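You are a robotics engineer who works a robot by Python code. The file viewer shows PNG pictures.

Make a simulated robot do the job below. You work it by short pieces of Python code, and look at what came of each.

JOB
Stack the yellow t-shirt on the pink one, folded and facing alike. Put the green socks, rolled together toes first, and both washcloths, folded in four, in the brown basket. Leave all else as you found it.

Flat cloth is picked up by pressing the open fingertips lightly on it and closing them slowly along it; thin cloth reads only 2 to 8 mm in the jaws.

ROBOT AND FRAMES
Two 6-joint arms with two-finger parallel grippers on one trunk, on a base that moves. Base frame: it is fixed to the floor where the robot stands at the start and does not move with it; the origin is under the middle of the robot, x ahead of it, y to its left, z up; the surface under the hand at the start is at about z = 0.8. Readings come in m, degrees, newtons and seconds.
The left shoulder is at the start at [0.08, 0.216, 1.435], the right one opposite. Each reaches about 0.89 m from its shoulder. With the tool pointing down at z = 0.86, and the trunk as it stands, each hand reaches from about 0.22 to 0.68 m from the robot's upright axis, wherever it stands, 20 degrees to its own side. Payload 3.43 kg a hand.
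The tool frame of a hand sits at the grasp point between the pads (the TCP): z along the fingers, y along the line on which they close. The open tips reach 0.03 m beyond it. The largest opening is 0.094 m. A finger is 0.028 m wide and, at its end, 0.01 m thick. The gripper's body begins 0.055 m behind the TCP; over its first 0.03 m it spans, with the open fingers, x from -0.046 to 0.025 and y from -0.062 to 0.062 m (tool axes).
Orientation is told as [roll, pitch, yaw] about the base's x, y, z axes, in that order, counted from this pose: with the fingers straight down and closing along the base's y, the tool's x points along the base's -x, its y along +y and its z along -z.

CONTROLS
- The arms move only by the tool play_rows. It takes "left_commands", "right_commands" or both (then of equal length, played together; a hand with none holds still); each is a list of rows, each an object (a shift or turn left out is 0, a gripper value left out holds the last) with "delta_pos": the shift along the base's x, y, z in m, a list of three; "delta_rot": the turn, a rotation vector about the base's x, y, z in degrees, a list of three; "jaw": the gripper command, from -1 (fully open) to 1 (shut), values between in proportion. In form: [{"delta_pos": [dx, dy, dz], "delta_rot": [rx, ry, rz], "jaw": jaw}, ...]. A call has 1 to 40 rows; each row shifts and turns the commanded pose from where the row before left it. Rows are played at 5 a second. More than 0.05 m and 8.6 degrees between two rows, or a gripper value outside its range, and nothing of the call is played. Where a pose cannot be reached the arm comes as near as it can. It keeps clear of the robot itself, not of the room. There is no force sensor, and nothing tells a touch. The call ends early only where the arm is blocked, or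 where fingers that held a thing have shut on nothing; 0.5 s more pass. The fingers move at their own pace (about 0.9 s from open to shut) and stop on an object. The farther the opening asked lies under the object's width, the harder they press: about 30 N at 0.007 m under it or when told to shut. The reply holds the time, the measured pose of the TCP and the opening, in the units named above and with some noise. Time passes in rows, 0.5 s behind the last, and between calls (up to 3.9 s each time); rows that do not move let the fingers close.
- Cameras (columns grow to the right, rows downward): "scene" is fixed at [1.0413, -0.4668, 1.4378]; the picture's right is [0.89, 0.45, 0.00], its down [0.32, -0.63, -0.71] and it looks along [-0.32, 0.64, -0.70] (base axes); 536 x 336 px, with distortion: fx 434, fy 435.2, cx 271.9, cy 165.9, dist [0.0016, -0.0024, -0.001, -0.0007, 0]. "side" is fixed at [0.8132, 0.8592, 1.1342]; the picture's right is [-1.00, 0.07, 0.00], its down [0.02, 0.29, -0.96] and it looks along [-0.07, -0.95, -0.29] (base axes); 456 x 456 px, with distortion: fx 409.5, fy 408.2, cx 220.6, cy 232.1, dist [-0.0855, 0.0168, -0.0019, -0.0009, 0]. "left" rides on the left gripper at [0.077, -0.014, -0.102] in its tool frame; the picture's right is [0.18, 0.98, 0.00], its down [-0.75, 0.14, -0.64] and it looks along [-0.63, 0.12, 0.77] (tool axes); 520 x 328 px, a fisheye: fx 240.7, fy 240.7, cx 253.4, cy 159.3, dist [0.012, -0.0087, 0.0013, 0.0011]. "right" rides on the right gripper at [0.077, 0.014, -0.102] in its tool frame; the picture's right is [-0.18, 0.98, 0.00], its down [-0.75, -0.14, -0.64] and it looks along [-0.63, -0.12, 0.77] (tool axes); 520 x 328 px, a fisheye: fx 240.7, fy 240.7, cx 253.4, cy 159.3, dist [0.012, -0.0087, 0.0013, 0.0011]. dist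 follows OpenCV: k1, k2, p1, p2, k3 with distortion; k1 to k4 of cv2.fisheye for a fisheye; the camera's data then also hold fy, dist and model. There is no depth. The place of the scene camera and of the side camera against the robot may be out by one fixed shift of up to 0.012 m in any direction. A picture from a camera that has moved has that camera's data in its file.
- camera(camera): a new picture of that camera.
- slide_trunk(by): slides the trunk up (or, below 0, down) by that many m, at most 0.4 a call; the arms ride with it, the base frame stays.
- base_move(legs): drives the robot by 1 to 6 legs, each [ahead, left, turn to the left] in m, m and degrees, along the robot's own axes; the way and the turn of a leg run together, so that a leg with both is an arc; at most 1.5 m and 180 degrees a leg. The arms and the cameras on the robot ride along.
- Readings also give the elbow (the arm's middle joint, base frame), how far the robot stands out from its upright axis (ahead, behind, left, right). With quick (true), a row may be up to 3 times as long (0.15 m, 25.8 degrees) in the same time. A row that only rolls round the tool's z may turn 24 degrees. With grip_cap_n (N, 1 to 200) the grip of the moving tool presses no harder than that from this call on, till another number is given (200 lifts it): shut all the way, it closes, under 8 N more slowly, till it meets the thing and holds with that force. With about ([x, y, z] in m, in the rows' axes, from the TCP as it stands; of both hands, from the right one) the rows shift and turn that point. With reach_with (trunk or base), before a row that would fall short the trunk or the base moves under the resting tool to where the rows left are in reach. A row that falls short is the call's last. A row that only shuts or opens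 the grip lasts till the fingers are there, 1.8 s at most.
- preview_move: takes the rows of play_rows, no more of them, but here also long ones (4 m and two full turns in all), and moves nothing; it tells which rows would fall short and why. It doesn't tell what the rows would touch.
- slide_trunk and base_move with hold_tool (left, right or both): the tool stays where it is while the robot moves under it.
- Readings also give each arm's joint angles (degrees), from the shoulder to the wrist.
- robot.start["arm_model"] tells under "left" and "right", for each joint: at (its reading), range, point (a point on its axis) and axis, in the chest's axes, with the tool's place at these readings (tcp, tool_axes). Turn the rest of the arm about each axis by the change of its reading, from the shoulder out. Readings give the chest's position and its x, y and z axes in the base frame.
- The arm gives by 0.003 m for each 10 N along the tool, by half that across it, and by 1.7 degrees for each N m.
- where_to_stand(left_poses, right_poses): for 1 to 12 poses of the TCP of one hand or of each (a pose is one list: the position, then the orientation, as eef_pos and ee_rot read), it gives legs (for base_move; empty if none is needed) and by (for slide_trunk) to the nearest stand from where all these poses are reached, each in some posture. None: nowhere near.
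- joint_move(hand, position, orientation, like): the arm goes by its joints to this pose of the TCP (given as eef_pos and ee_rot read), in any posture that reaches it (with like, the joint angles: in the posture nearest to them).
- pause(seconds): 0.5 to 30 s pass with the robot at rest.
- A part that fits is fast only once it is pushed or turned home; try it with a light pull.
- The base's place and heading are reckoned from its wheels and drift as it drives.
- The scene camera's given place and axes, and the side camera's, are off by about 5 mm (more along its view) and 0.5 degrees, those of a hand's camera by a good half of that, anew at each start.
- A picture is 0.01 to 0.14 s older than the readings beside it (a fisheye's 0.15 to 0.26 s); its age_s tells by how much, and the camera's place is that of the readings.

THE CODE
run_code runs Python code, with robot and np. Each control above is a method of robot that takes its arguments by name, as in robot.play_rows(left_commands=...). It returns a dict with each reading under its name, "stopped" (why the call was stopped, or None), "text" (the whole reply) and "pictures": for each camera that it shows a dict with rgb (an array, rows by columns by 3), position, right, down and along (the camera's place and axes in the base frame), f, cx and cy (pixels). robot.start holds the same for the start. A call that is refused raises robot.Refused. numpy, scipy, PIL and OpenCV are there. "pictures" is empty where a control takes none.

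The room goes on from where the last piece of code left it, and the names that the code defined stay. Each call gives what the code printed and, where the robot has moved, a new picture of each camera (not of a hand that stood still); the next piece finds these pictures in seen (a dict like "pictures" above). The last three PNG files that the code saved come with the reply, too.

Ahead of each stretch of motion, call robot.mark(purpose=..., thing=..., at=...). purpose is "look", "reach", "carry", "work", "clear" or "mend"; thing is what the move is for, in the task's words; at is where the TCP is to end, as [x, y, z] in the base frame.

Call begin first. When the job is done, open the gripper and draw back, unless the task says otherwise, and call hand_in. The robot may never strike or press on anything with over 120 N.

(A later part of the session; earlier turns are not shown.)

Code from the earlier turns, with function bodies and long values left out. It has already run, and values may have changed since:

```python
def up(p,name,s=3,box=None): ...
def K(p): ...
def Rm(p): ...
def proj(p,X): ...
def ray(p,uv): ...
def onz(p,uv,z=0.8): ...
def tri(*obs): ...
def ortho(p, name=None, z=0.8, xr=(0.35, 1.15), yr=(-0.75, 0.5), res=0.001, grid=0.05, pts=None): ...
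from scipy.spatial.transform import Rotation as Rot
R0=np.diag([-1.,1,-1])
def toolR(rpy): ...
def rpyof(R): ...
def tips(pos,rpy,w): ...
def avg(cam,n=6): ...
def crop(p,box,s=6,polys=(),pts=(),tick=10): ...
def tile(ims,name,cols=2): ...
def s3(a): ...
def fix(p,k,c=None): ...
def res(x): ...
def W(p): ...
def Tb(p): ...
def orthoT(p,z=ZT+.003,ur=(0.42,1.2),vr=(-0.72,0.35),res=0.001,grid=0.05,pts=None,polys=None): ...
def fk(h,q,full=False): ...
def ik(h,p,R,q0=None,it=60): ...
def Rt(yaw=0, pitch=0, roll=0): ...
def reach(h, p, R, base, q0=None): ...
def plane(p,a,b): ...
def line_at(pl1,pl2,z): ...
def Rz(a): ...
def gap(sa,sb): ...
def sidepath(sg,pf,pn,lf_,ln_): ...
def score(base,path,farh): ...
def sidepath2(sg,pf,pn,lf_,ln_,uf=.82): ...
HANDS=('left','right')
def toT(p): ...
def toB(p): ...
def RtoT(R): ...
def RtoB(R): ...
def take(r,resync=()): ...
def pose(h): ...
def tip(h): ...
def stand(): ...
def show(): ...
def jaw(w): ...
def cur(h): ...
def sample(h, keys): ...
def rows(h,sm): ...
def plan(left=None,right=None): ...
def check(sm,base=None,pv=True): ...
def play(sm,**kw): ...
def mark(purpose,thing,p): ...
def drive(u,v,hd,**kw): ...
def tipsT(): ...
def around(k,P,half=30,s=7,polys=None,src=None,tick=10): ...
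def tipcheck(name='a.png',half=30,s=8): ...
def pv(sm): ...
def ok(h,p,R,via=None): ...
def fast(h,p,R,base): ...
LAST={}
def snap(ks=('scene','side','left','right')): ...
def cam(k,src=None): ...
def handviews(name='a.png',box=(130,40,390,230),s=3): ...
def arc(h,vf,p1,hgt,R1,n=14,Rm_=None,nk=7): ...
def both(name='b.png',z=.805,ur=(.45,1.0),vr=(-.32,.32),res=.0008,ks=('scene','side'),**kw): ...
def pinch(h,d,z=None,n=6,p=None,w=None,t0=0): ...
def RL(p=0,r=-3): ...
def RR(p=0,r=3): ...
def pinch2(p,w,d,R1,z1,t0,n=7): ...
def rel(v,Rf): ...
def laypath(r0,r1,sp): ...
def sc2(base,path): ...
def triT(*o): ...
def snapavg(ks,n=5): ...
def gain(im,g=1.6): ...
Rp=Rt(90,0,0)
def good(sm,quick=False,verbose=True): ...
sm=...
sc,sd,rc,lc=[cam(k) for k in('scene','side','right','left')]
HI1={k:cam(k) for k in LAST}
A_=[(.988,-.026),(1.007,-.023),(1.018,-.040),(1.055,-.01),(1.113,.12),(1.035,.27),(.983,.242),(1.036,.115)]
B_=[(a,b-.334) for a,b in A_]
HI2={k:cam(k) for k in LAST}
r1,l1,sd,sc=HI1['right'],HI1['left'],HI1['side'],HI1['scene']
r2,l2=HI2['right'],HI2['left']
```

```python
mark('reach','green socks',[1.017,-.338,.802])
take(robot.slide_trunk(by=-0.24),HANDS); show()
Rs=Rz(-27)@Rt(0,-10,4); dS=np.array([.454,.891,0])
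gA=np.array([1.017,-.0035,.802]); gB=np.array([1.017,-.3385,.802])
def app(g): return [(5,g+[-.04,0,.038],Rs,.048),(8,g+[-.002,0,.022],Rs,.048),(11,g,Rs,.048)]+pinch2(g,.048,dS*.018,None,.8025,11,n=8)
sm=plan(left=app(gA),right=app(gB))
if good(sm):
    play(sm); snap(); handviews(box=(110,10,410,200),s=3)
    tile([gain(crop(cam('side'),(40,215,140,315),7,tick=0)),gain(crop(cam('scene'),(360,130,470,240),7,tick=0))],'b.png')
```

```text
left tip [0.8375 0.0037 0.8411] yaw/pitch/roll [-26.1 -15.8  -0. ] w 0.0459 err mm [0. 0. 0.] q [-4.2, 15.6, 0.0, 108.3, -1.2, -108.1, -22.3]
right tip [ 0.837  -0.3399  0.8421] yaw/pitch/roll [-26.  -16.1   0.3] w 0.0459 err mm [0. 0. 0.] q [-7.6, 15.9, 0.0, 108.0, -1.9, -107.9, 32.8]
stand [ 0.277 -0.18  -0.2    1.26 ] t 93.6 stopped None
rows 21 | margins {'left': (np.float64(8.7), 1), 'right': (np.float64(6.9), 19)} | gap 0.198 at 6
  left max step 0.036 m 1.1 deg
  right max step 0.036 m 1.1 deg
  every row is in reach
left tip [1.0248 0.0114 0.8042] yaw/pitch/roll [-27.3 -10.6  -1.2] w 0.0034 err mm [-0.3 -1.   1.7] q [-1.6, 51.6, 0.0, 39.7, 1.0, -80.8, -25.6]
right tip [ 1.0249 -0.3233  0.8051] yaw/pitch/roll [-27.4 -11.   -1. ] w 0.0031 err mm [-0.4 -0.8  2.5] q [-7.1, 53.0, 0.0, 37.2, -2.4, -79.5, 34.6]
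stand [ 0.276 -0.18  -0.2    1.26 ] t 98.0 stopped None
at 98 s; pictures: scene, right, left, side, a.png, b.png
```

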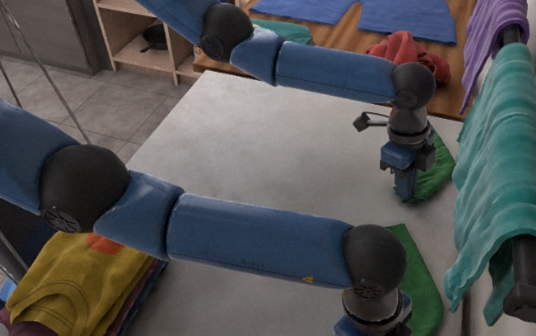

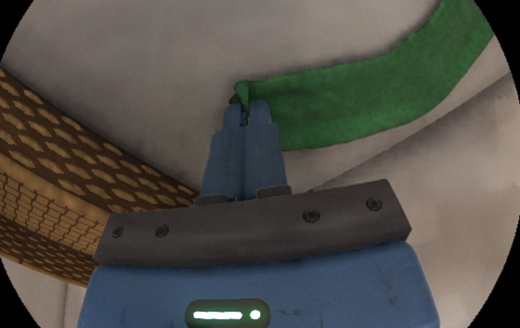

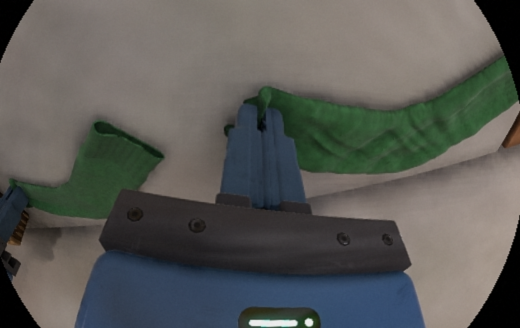

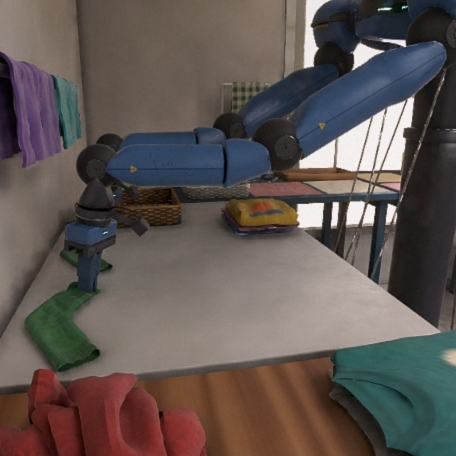

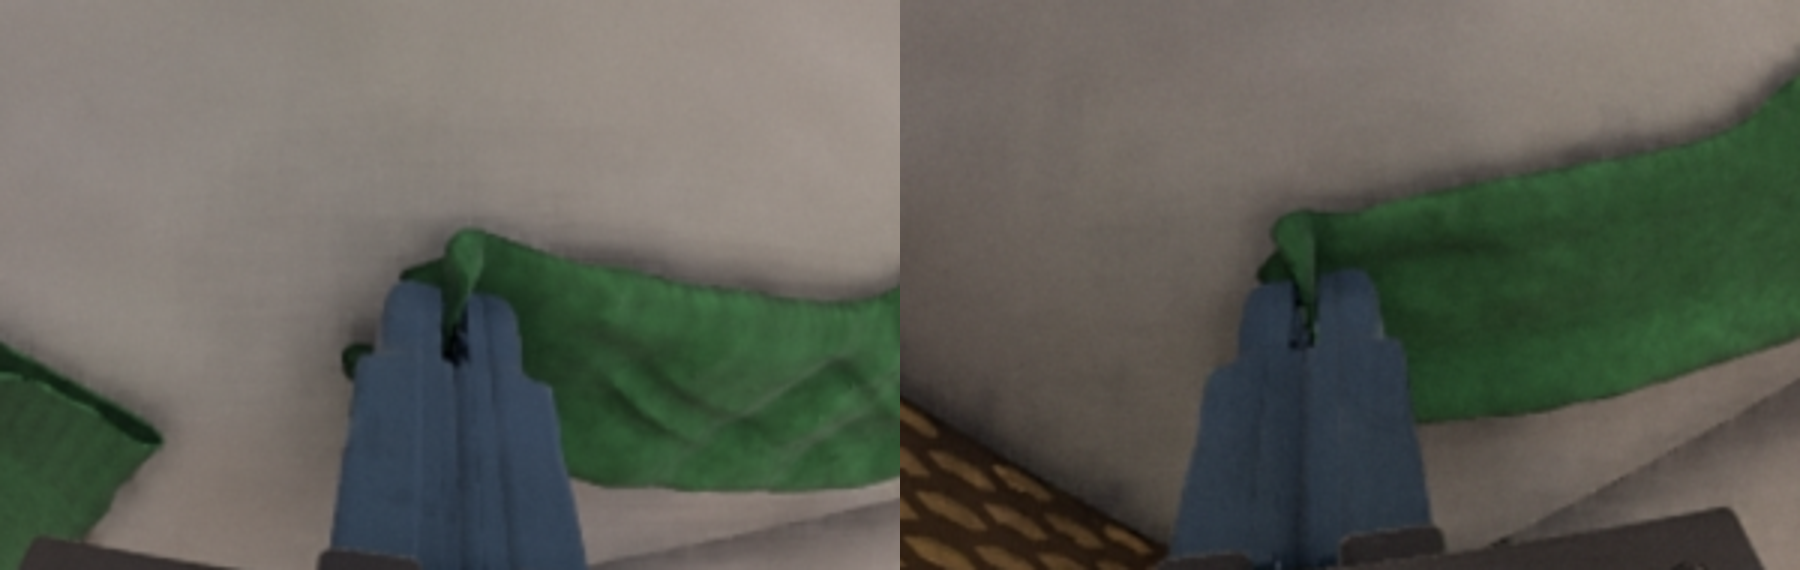

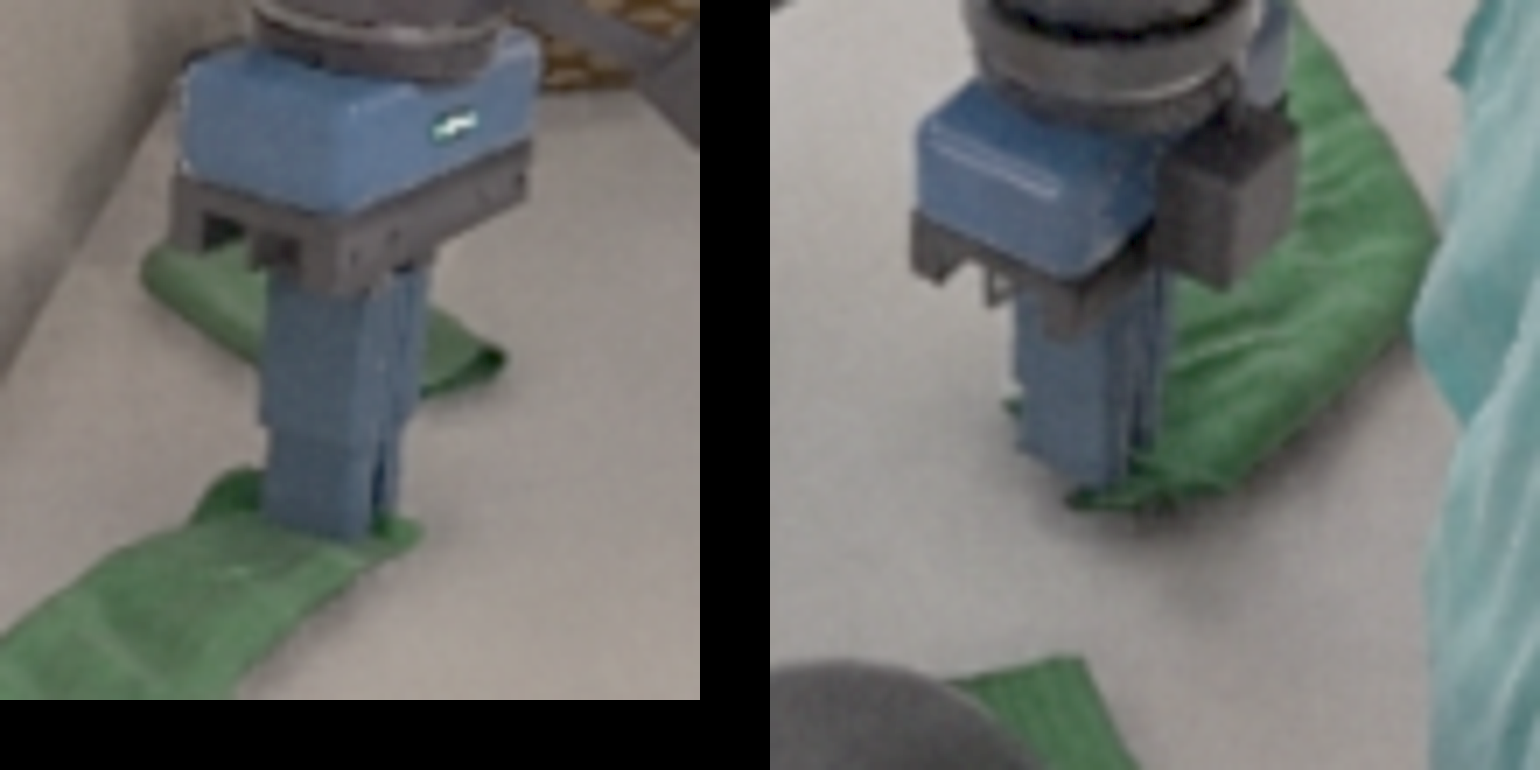

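```python
def RH(hy,lean=0,hl=None):
    # closing line (tool y) along heading hy; fingers lean by `lean` toward heading hl (default: hy)
    hl=hy if hl is None else hl; a=np.radians(hl)
    return Rot.from_rotvec(np.radians(lean)*np.array([np.sin(a),-np.cos(a),0])).as_matrix()@Rz(hy-90)@R0
print(RH(0,30)[:,2].round(2),RH(0,30)[:,1].round(2))
sm=plan(left=[(3,[1.0,.02,.84],RH(55,18,-15),None),(9,[.88,.09,.875],RH(20,32,0),None)],right=[(3,[1.0,-.315,.84],RH(55,18,-15),None),(9,[.87,-.25,.875],RH(20,32,10),None)])
if good(sm):
    mark('carry','green socks',[.93,-.2,.815]); play(sm)
    take(robot.slide_trunk(by=0.245),HANDS); show(); snap()
    smB=plan(right=[(8,[.665,-.10,1.115],RH(-12,22,30),None),(11,[.68,-.107,1.075],RH(-14,24,24),None),(18,[.81,-.155,.935],RH(-8,36,10),None),(25,[.93,-.2,.82],RH(7,50,7),None)])
    good(smB)
    tile([gain(crop(cam('side'),(90,80,290,330),4,tick=20)),crop(cam('scene'),(200,0,450,250),4,tick=20)],'b.png')
```

```text
[ 0.5   0.   -0.87] [0.87 0.   0.5 ]
rows 9 | margins {'left': (np.float64(18.6), 1), 'right': (np.float64(15.1), 1)} | gap 0.195 at 9
  left max step 0.033 m 6.5 deg
  right max step 0.034 m 6.8 deg
  every row is in reach
left tip [0.8797 0.0893 0.8745] yaw/pitch/roll [-70.2 -31.8  -0. ] w 0.0034 err mm [-0.2 -0.7 -0.4] q [7.8, 13.9, 0.0, 112.2, 4.1, -94.4, -76.4]
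right tip [ 0.8697 -0.25    0.8744] yaw/pitch/roll [-68.4 -31.3   6.1] w 0.0031 err mm [-0.2  0.  -0.5] q [-17.8, 15.1, 0.0, 110.5, -4.1, -94.0, 86.4]
stand [ 0.278 -0.18  -0.2    1.26 ] t 100.4 stopped None
left tip [0.8798 0.0893 1.1188] yaw/pitch/roll [-70.1 -31.9  -0. ] w 0.0034 err mm [0. 0. 0.] q [7.8, 13.9, 0.0, 111.8, 4.1, -94.1, -76.3]
right tip [ 0.8695 -0.2502  1.1193] yaw/pitch/roll [-68.3 -31.3   6.1] w 0.0031 err mm [0. 0. 0.] q [-17.7, 15.1, 0.0, 110.2, -4.1, -93.8, 86.2]
stand [ 0.276 -0.18  -0.2    1.506] t 103.7 stopped None
too long step right 1 0.055 6 4.6
rows 25 | margins {'right': (np.float64(-1.8), 25)} | gap 0.042 at 7
  right max step 0.055 m 4.6 deg
  right hand would fall short: row 25 (row 25: joint 6 at its end (1 is at the shoulder); short by 0.007 m and 1.0 degrees; the last pose is in reach with the trunk moved by -0.1 m; with reach_with the robot looks for a place from which the rows are in reach)
at 104 s; pictures: scene, right, left, side, b.png
```

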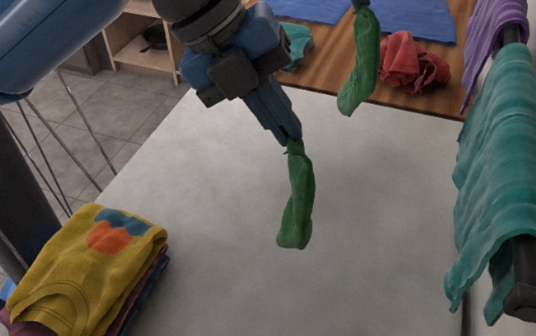

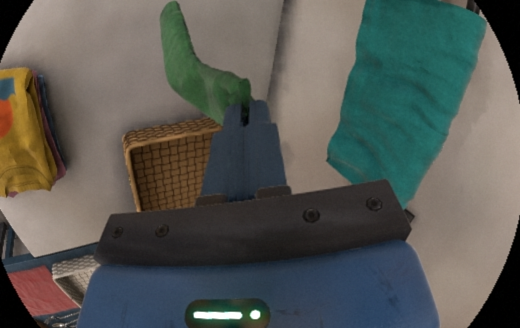

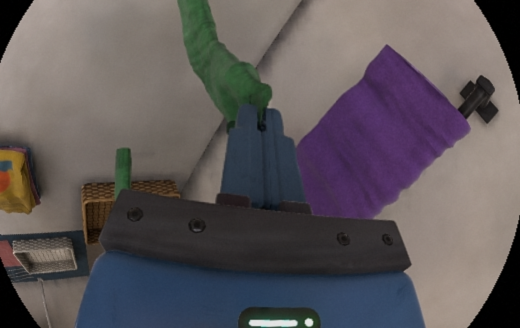

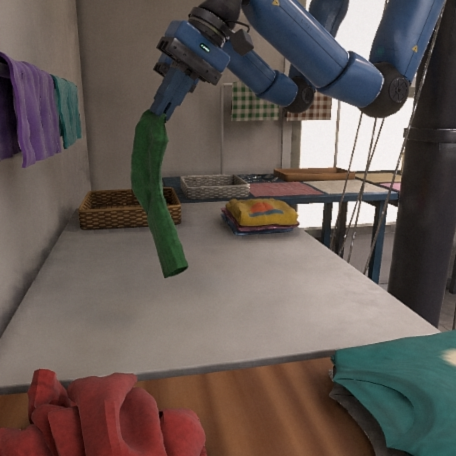

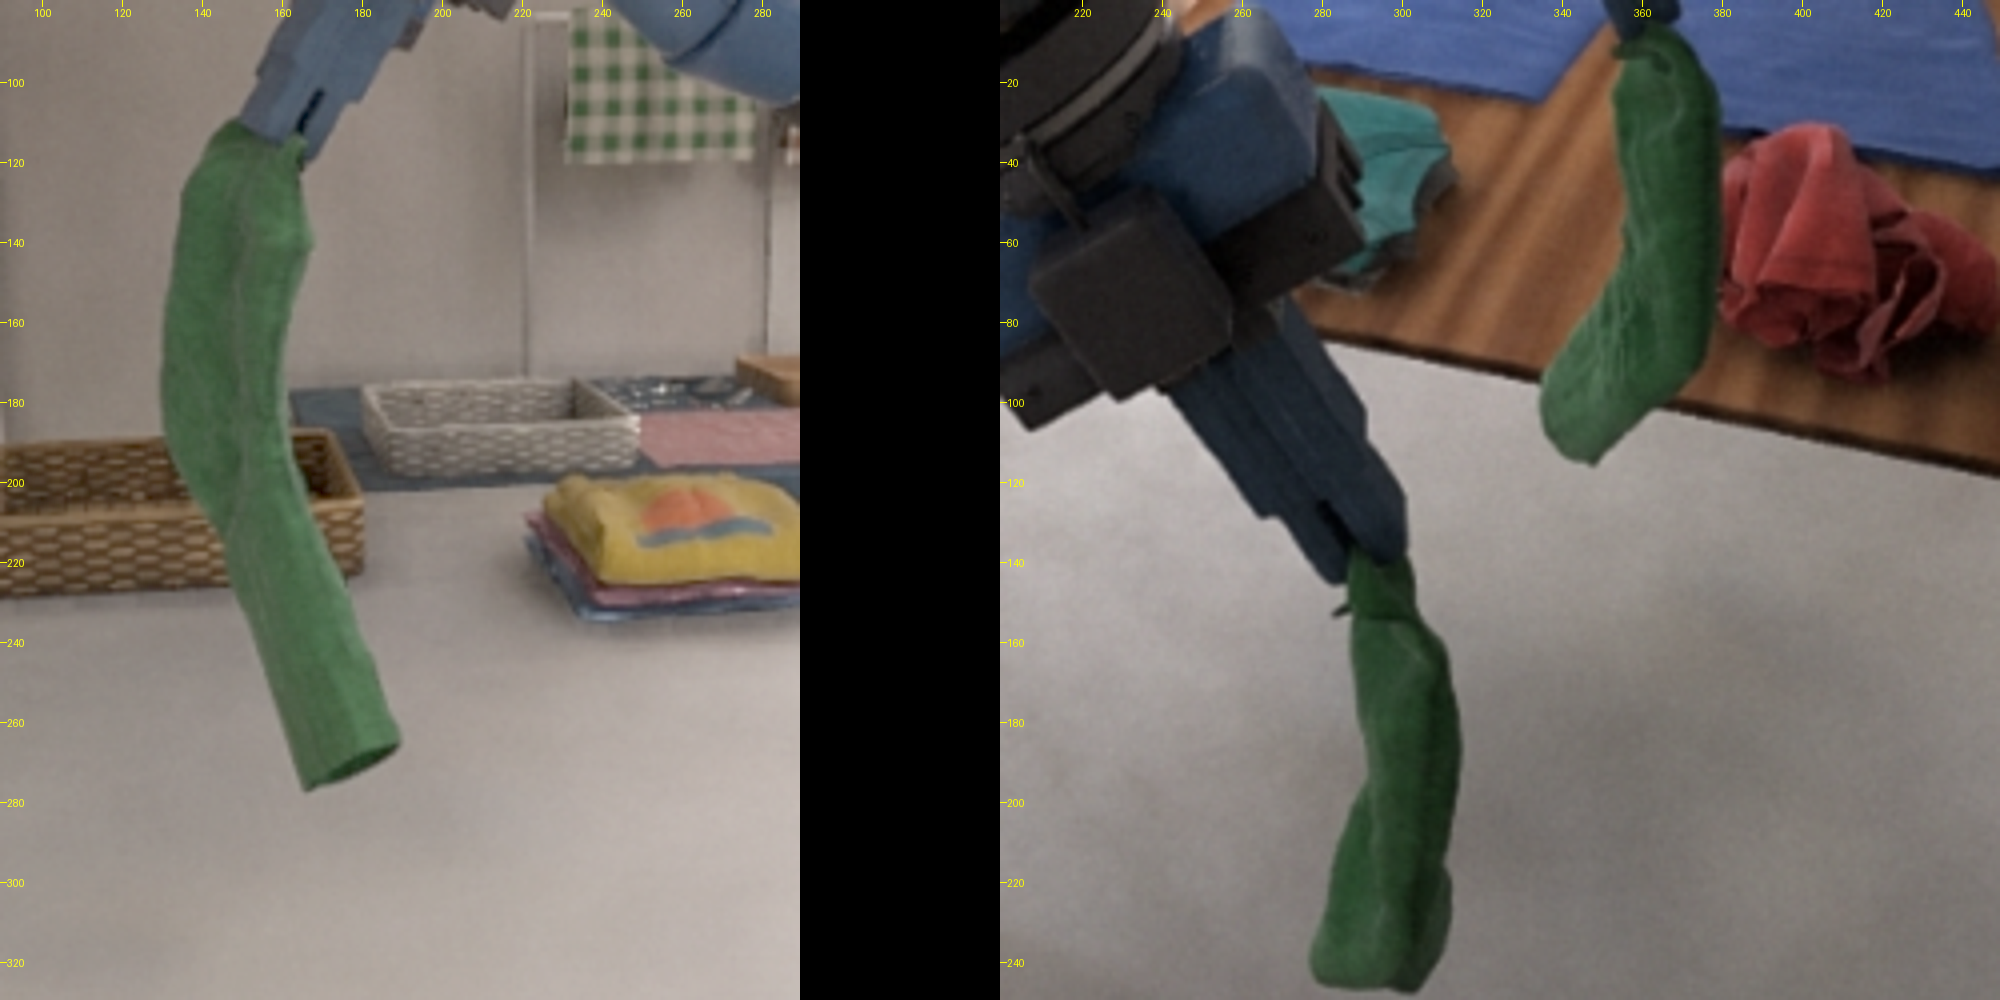

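```python
def lay(hl0):
    return [(10,[.64,-.118,1.10],RH(-12,24,hl0),None),(13,[.665,-.123,1.06],RH(-12,25,hl0*.8),None),(20,[.79,-.148,.94],RH(-2,35,8+hl0*.25),None),(27,[.89,-.17,.822],RH(15,46,15),None)]
sm=plan(right=lay(35))
if good(sm):
    play(sm); snap()
    tile([gain(crop(cam('side'),(130,190,290,300),5,tick=20)),crop(cam('scene'),(170,130,370,280),4,tick=20),crop(cam('right'),(40,0,400,200),2,tick=0),orthoT(cam('scene'),z=.803,ur=(.55,.98),vr=(-.33,.05),res=.0007)],'b.png')
```

```text
rows 27 | margins {'right': (np.float64(8.2), 7)} | gap 0.065 at 9
  right max step 0.050 m 3.7 deg
  every row is in reach
left tip [0.8797 0.0896 1.1202] yaw/pitch/roll [-70.1 -31.9  -0. ] w 0.0034 err mm [-0.2  0.3  1.4] q [7.9, 14.0, 0.0, 112.1, 4.1, -94.5, -76.3]
right tip [ 0.8918 -0.1702  0.8224] yaw/pitch/roll [-69.3 -44.3  14.9] w 0.0031 err mm [ 1.7 -0.1  0.4] q [-26.2, 19.8, 0.0, 40.0, -30.4, -16.3, 127.4]
stand [ 0.277 -0.18  -0.2    1.505] t 112.5 stopped None
at 113 s; pictures: scene, right, side, b.png
```

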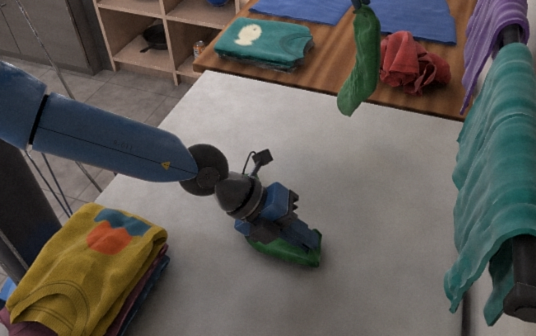

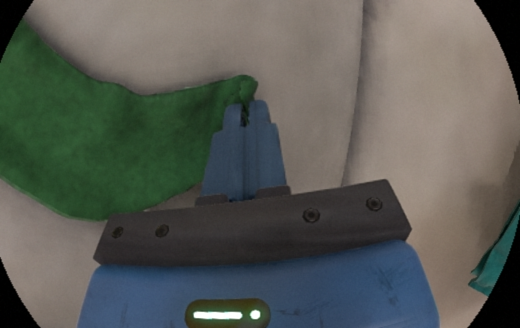

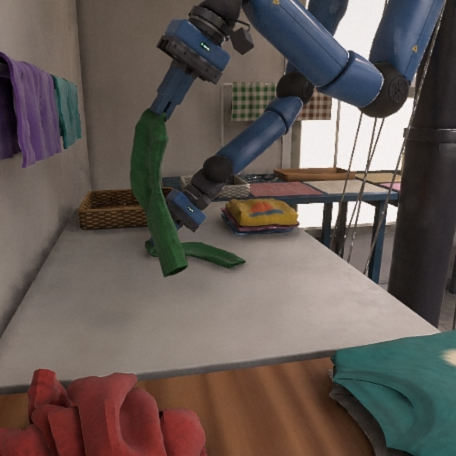

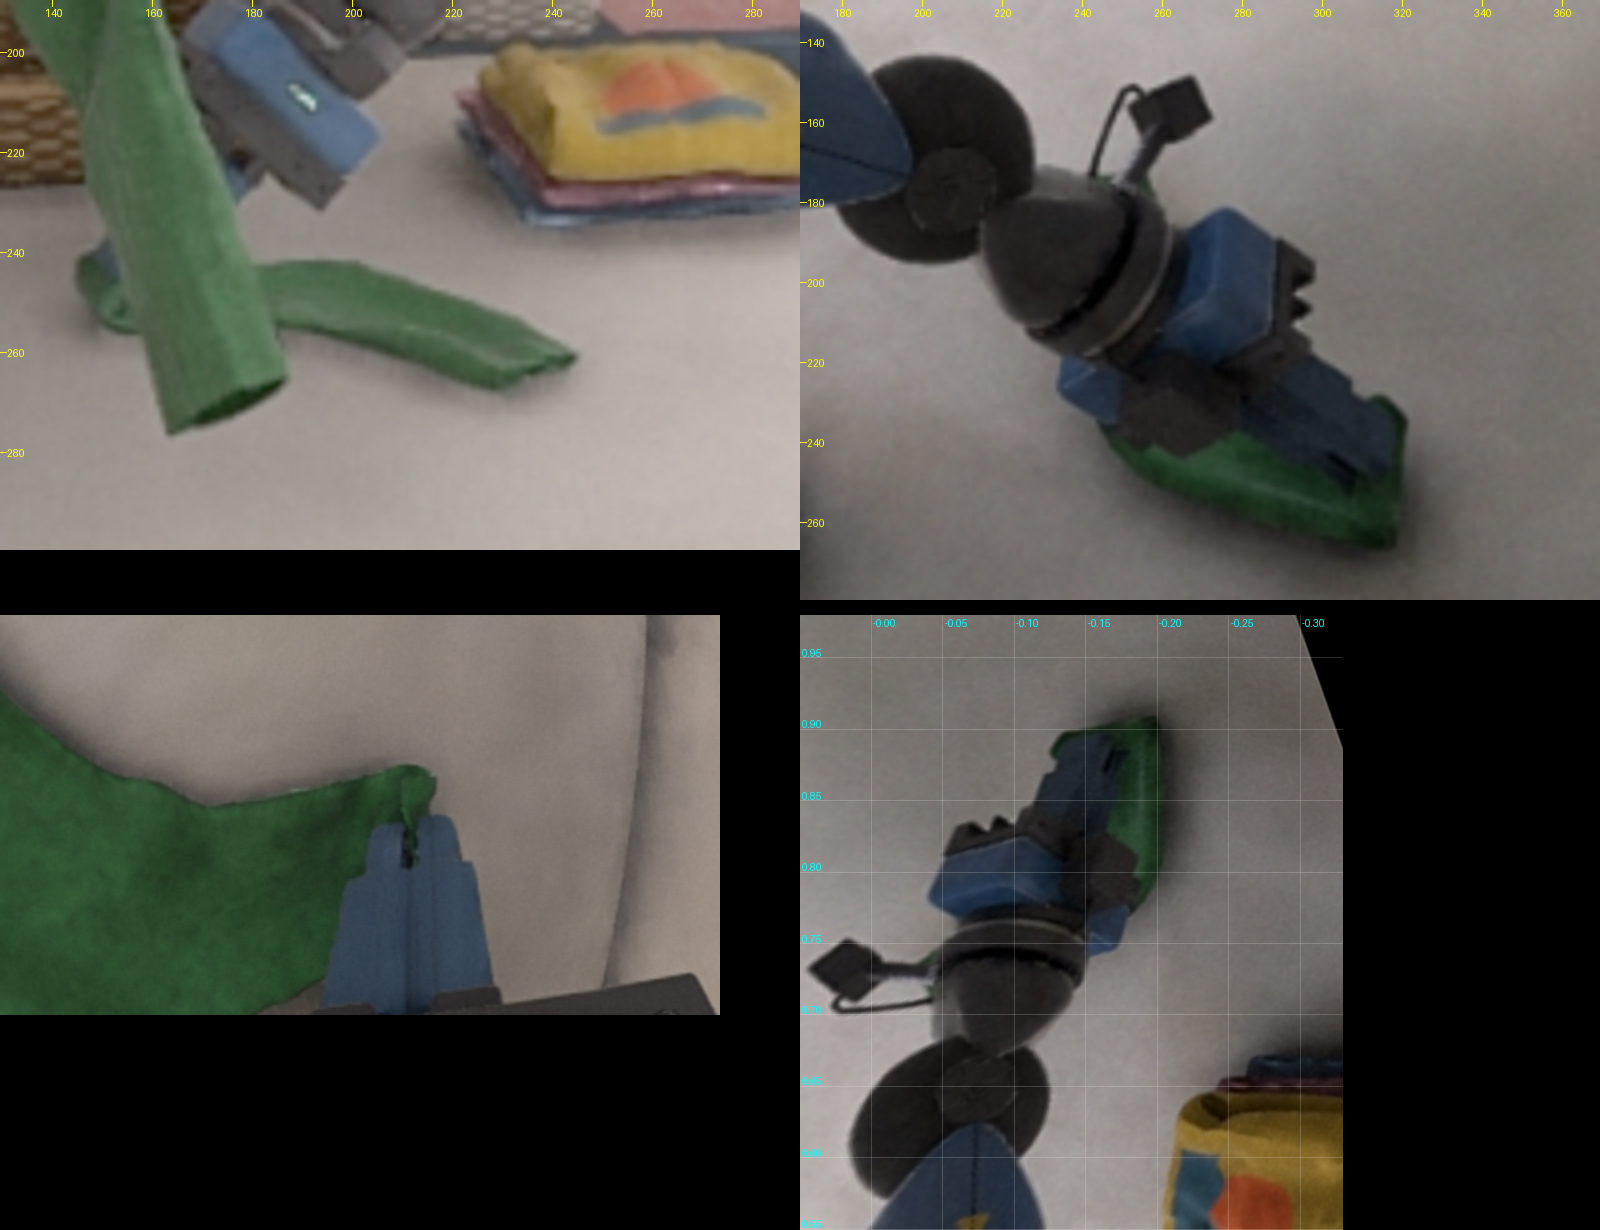

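```python
p,R=cur('right')
sm=plan(right=[(2,p+[0,0,.002],None,.02),(5,p-.04*R[:,2]+[0,0,.003],None,.024),(13,[.78,-.37,.97],RH(35,30,5),.04)])
def look(ur=(.6,.98),vr=(-.3,.05),z=.806,res=.0005,hand='left',name='b.png',sbox=(130,205,270,295),hbox=(60,0,460,220)):
    snap()
    tile([orthoT(cam('scene'),z=z,ur=ur,vr=vr,res=res),gain(crop(cam('side'),sbox,6,tick=20)),gain(crop(cam(hand),hbox,2,tick=0),1.3)],name,3)
if good(sm):
    mark('clear','green socks',[.78,-.37,.97]); play(sm); look(hand='right',hbox=(200,0,500,220))
```

```text
rows 13 | margins {'right': (np.float64(8.7), 1)} | gap 0.247 at 1
  right max step 0.043 m 3.5 deg
  every row is in reach
left tip [0.88   0.0899 1.12  ] yaw/pitch/roll [-70.1 -31.9  -0. ] w 0.0034 err mm [0.2 0.6 1.2] q [7.9, 14.0, 0.0, 112.1, 4.1, -94.5, -76.3]
right tip [ 0.7817 -0.3704  0.9705] yaw/pitch/roll [-54.5 -29.8   2.9] w 0.0401 err mm [ 1.7 -0.4  0.5] q [-2.9, -7.3, 0.0, 110.0, 1.2, -72.6, 58.0]
stand [ 0.277 -0.18  -0.2    1.505] t 117.1 stopped None
at 117 s; pictures: scene, right, side
```

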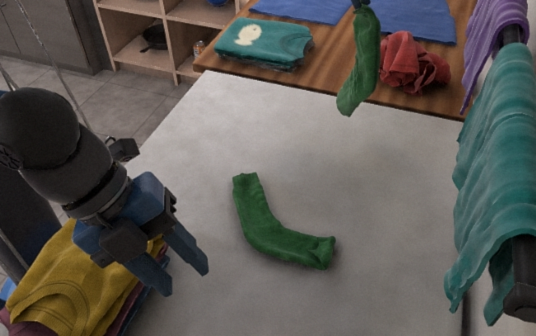

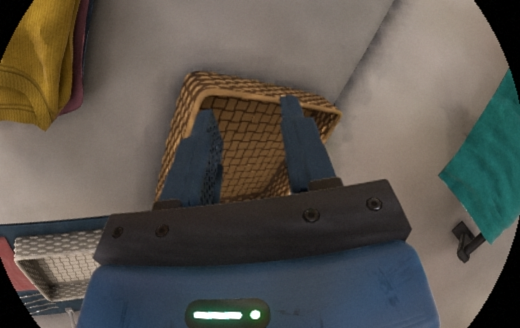

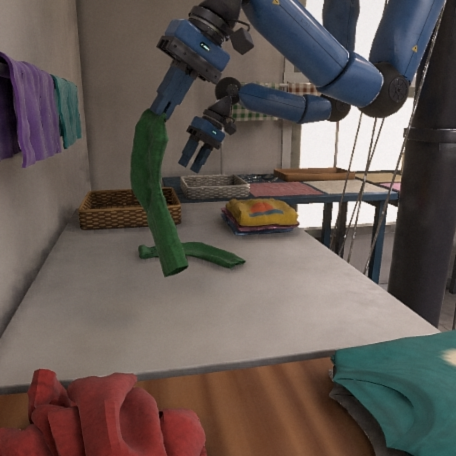

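View /workdir/runs/start0/b.png

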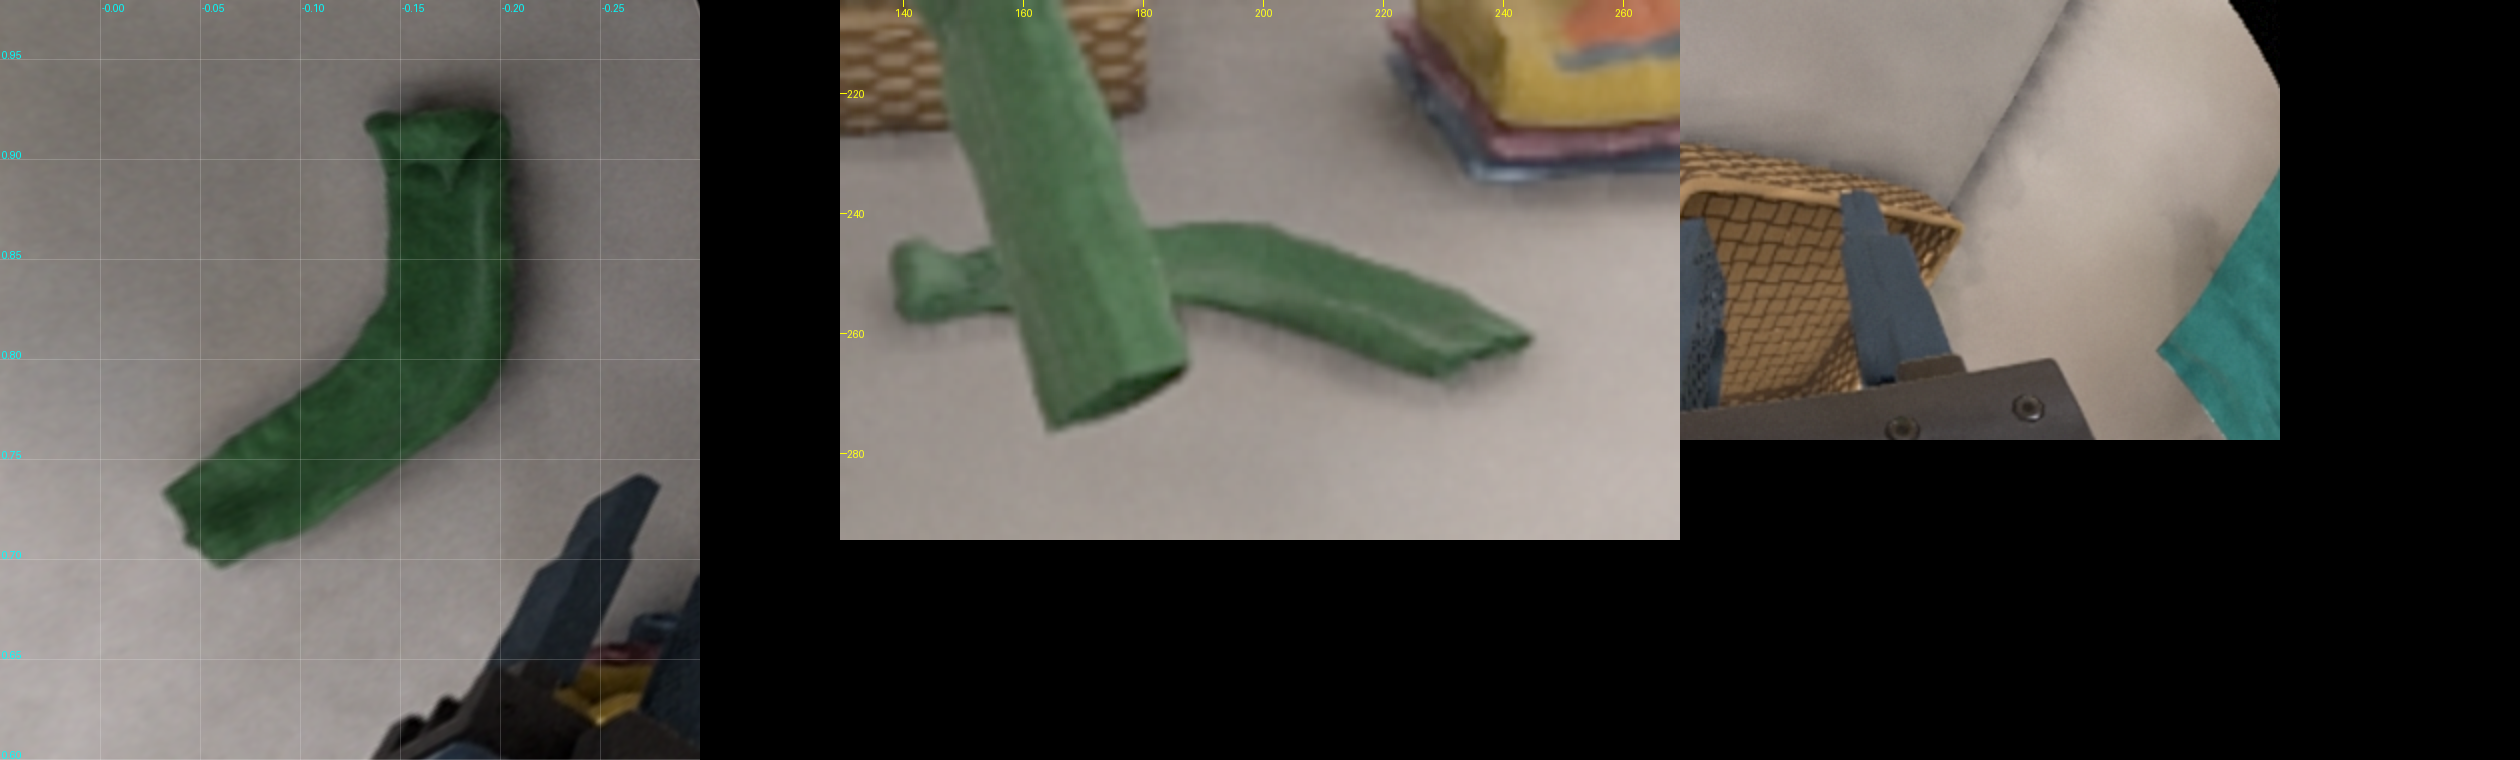

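```python
sm=plan(left=[(9,[.725,-.07,1.108],RH(-22,22,-20),None)])
if good(sm):
    mark('carry','green socks',[.89,-.17,.83]); play(sm); snap()
tile([gain(crop(cam('side'),(140,100,290,290),4,tick=10)),crop(cam('scene'),(150,20,350,280),3,tick=20),gain(crop(cam('left'),(60,0,400,200),2,tick=20),1.3),gain(crop(cam('right'),(260,0,520,200),2,tick=20),1.3)],'b.png')
```

```text
rows 9 | margins {'left': (np.float64(5.2), 9)} | gap 0.203 at 9
  left max step 0.024 m 4.7 deg
  every row is in reach
left tip [ 0.725  -0.0705  1.11  ] yaw/pitch/roll [-113.4  -20.6   -7.7] w 0.0034 err mm [ 0.  -0.6  2. ] q [-14.9, -0.4, 0.0, 132.5, 1.8, -110.2, -96.0]
right tip [ 0.7816 -0.3707  0.9703] yaw/pitch/roll [-54.5 -30.    2.9] w 0.0401 err mm [ 1.6 -0.7  0.3] q [-2.9, -7.3, 0.0, 109.9, 1.1, -72.6, 58.1]
stand [ 0.277 -0.18  -0.2    1.505] t 119.3 stopped None
at 119 s; pictures: scene, left, side, b.png
```

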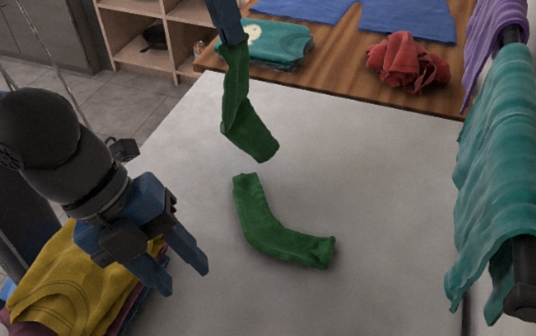

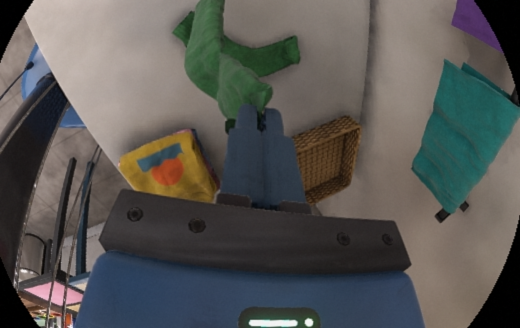

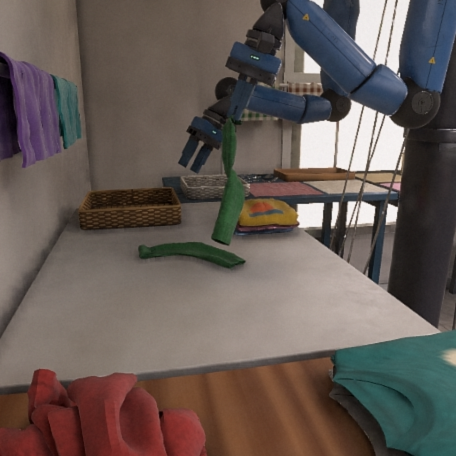

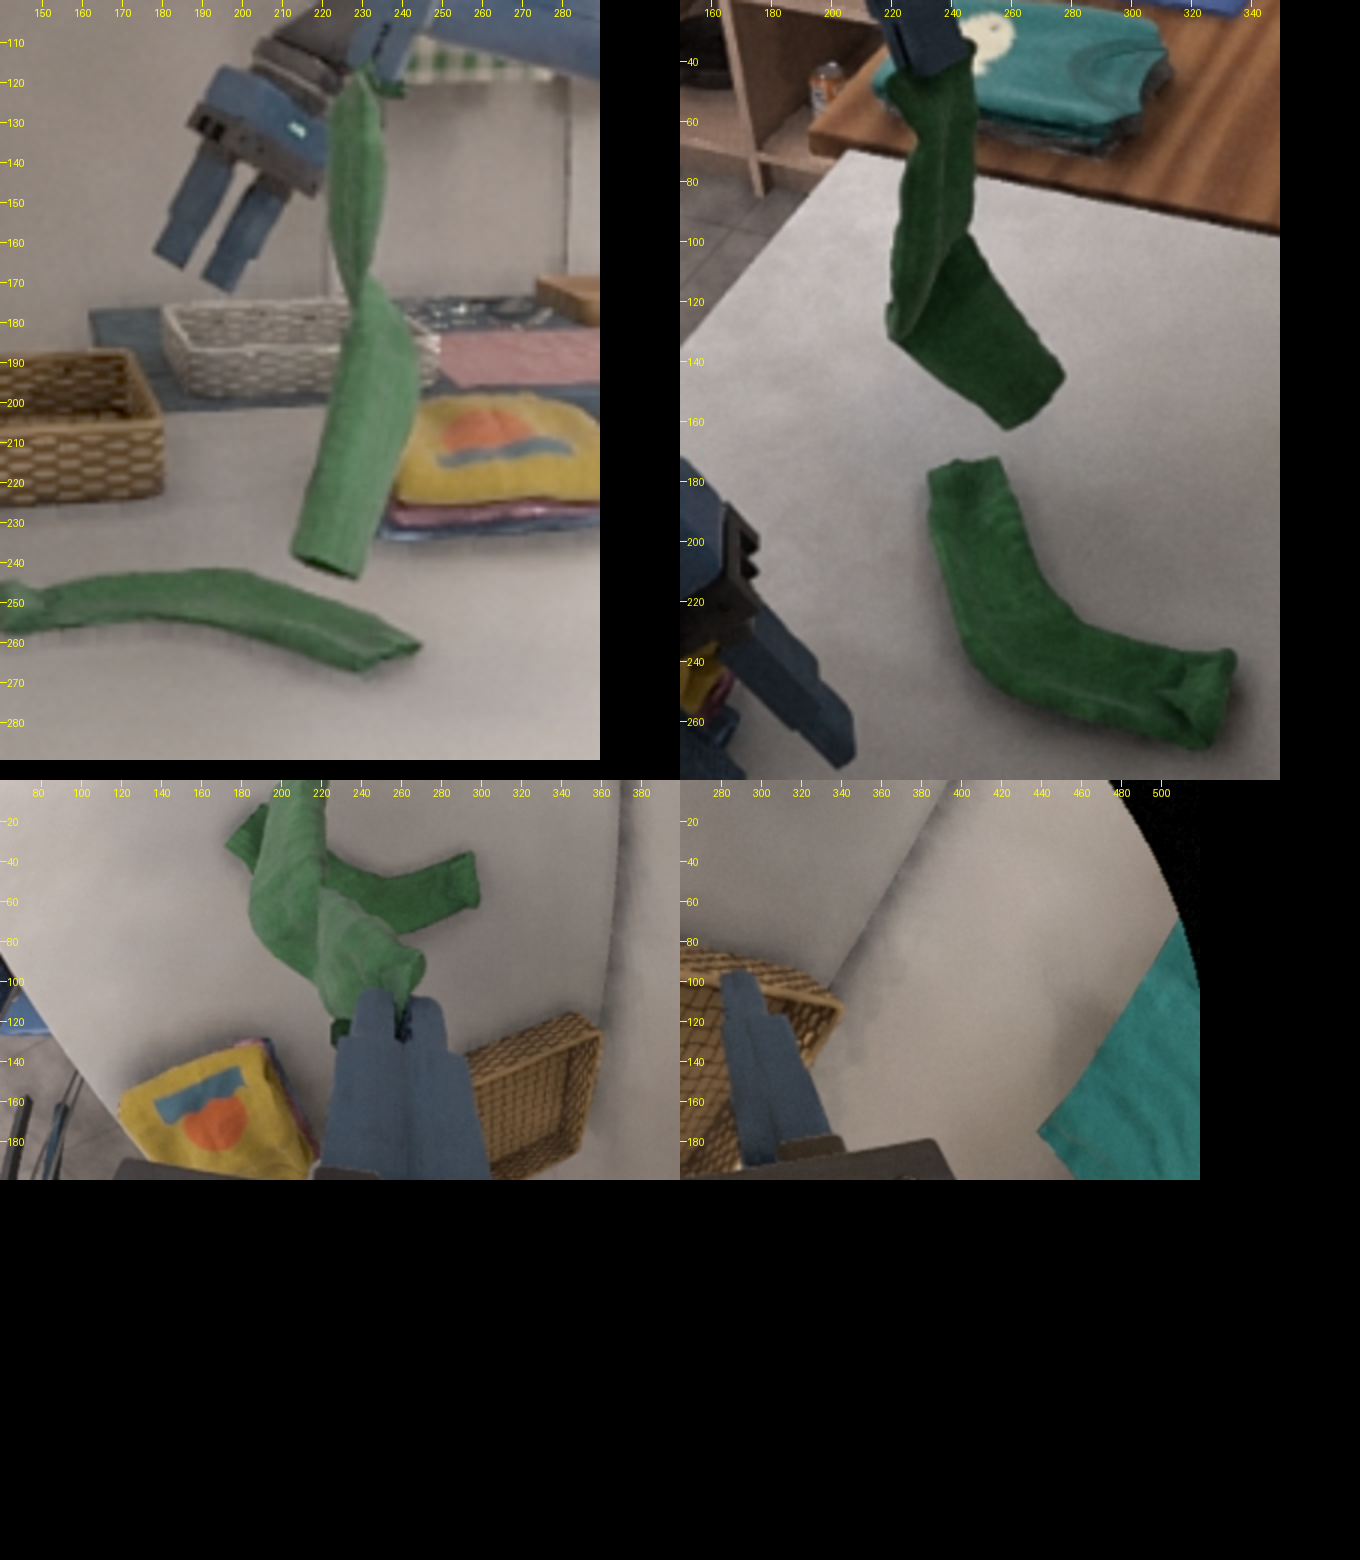

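```python
sc,sd,lc=[cam(k) for k in('scene','side','left')]
print(triT((sc,(278,145)),(sd,(212.5,237))),triT((sc,(259,163)),(sd,(229,244))),triT((sc,(219,130)),(sd,(244,193))),triT((sc,(246,98)),(sd,(229,175))))
print('B cuff',triT((sc,(257,172)),(sd,(230,267.5))),triT((sc,(232,177)),(sd,(245,261))))
```

```text
(array([ 0.777, -0.018,  0.879]), [0.0002, 0.0002]) (array([ 0.743, -0.045,  0.85 ]), [0.0059, 0.0059]) (array([ 0.695, -0.091,  0.951]), [0.0003, 0.0003]) (array([ 0.734, -0.054,  0.998]), [0.0026, 0.0026])
B cuff (array([ 0.738, -0.03 ,  0.806]), [0.0004, 0.0004]) (array([ 0.697, -0.061,  0.806]), [0.0011, 0.0011])
at 119 s; pictures: none, as the robot has not moved
```

```python
sm=plan(left=[(3,[.682,-.086,1.098],RH(-22,22,-20),None),(6,[.688,-.09,1.064],RH(-22,23,-20),None),(11,[.795,-.134,1.018],RH(-18,28,-16),None),(16,[.862,-.161,.938],RH(-8,36,-8),None)])
if good(sm):
    play(sm); snap()
tile([gain(crop(cam('side'),(120,170,270,290),5,tick=10)),crop(cam('scene'),(210,130,370,280),4,tick=20),gain(crop(cam('left'),(40,0,400,200),2,tick=20),1.3)],'b.png')
```

```text
rows 16 | margins {'left': (np.float64(5.3), 1)} | gap 0.102 at 16
  left max step 0.030 m 2.5 deg
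  every row is in reach
left tip [ 0.8622 -0.1608  0.9394] yaw/pitch/roll [-99.9 -35.8  -5.6] w 0.0034 err mm [0.1 0.1 1.3] q [-25.7, 8.3, 0.0, 84.3, -12.4, -58.4, -69.0]
right tip [ 0.7817 -0.3706  0.9703] yaw/pitch/roll [-54.5 -29.9   2.8] w 0.0401 err mm [ 1.7 -0.5  0.3] q [-2.9, -7.3, 0.0, 109.9, 1.1, -72.6, 58.1]
stand [ 0.277 -0.18  -0.2    1.505] t 126.2 stopped None
at 126 s; pictures: scene, left, side, b.png
```

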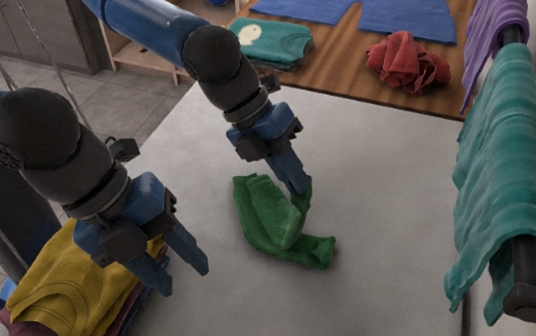

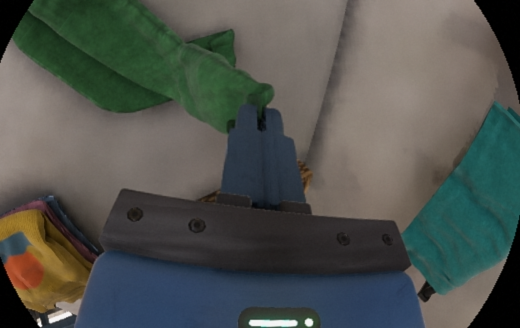

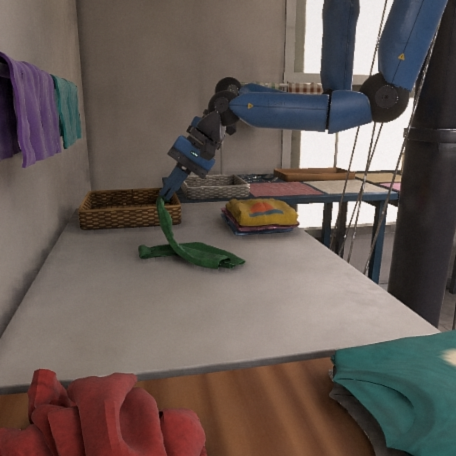

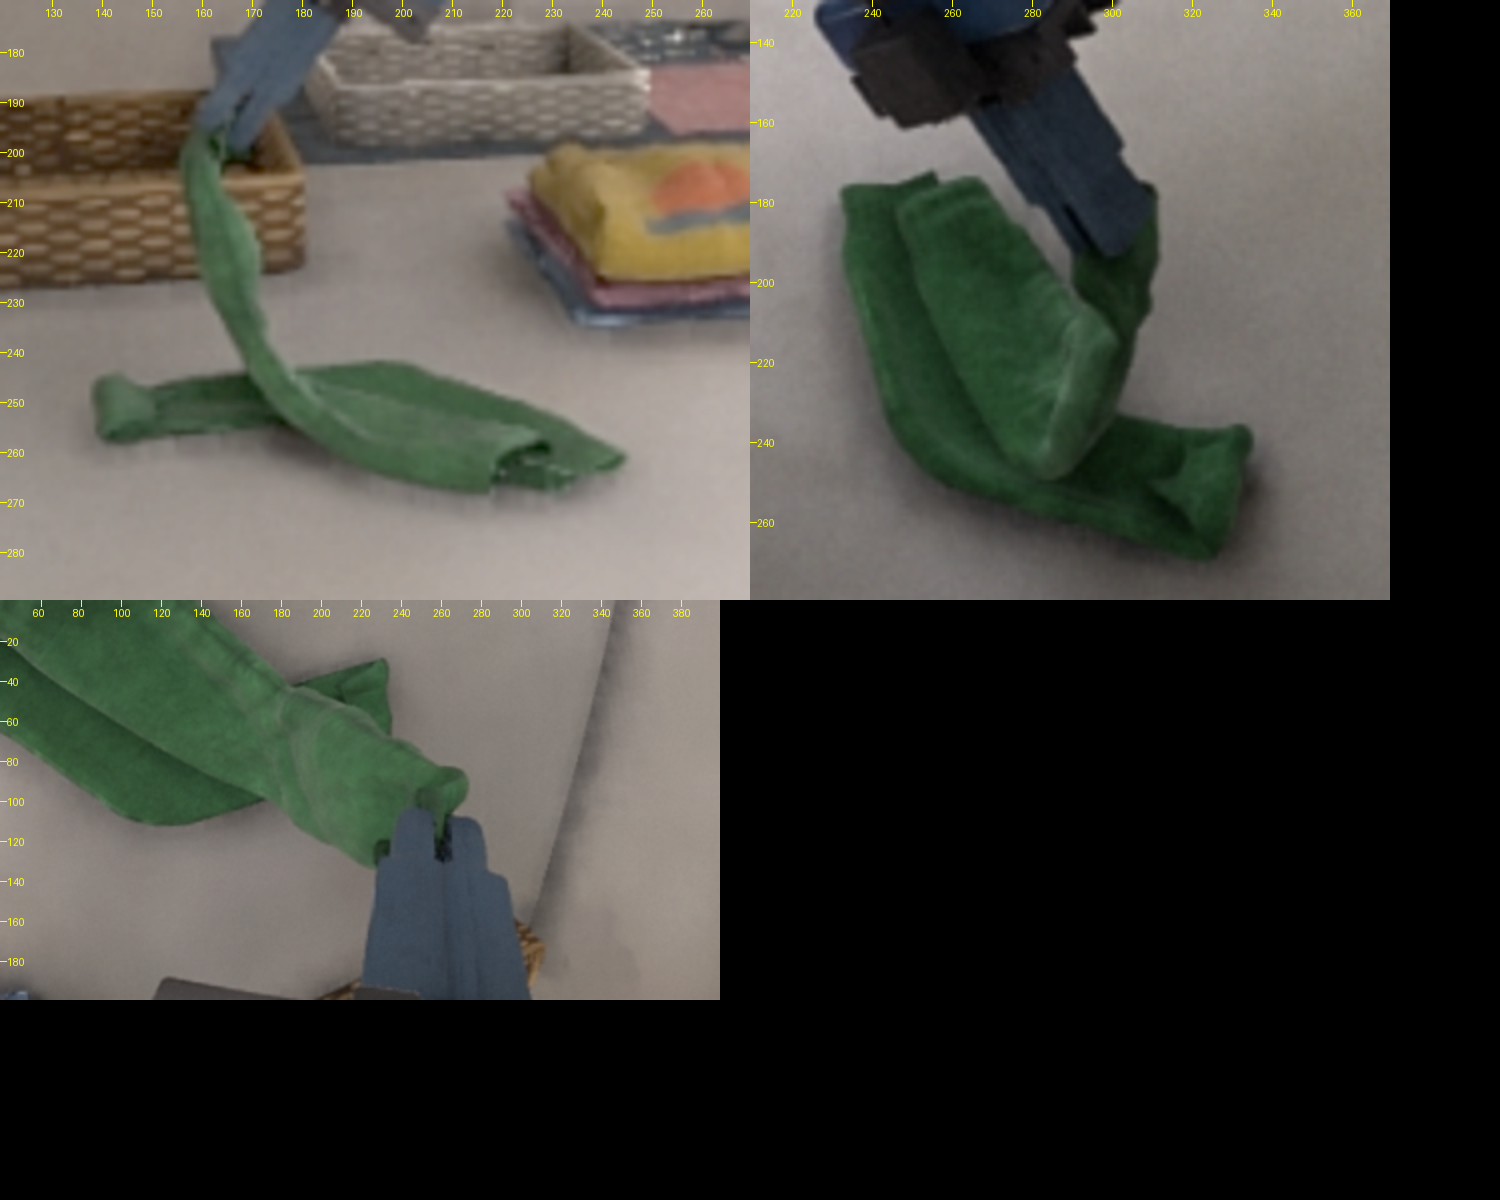

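```python
o_=np.array([-.028,-.016,0])
sm=plan(left=[(5,[.765,-.115,1.06],RH(-18,28,-16),None),(9,np.array([.69,-.088,1.10])+o_,RH(-22,23,-20),None),(12,np.array([.688,-.09,1.064])+o_,RH(-22,23,-20),None),(17,np.array([.788,-.132,1.012])+o_,RH(-18,28,-16),None),(22,np.array([.858,-.159,.932])+o_*.8,RH(-8,36,-8),None)])
if good(sm):
    mark('mend','green socks',[.836,-.172,.932]); play(sm); snap()
tile([gain(crop(cam('side'),(120,170,270,290),5,tick=10)),crop(cam('scene'),(210,130,370,280),4,tick=20),gain(crop(cam('left'),(0,0,360,200),2,tick=20),1.3)],'b.png')
```

```text
rows 22 | margins {'left': (np.float64(7.6), 9)} | gap 0.081 at 22
  left max step 0.038 m 2.5 deg
  every row is in reach
left tip [ 0.8362 -0.1723  0.9333] yaw/pitch/roll [-100.   -35.6   -6. ] w 0.0034 err mm [ 0.6 -0.4  1.3] q [-28.6, 5.5, 0.0, 86.8, -13.8, -58.8, -65.6]
right tip [ 0.7817 -0.3705  0.9703] yaw/pitch/roll [-54.5 -29.9   2.8] w 0.0401 err mm [ 1.7 -0.4  0.3] q [-2.9, -7.3, 0.0, 109.9, 1.1, -72.6, 58.1]
stand [ 0.277 -0.18  -0.2    1.505] t 131.2 stopped None
at 131 s; pictures: scene, left, side, b.png
```

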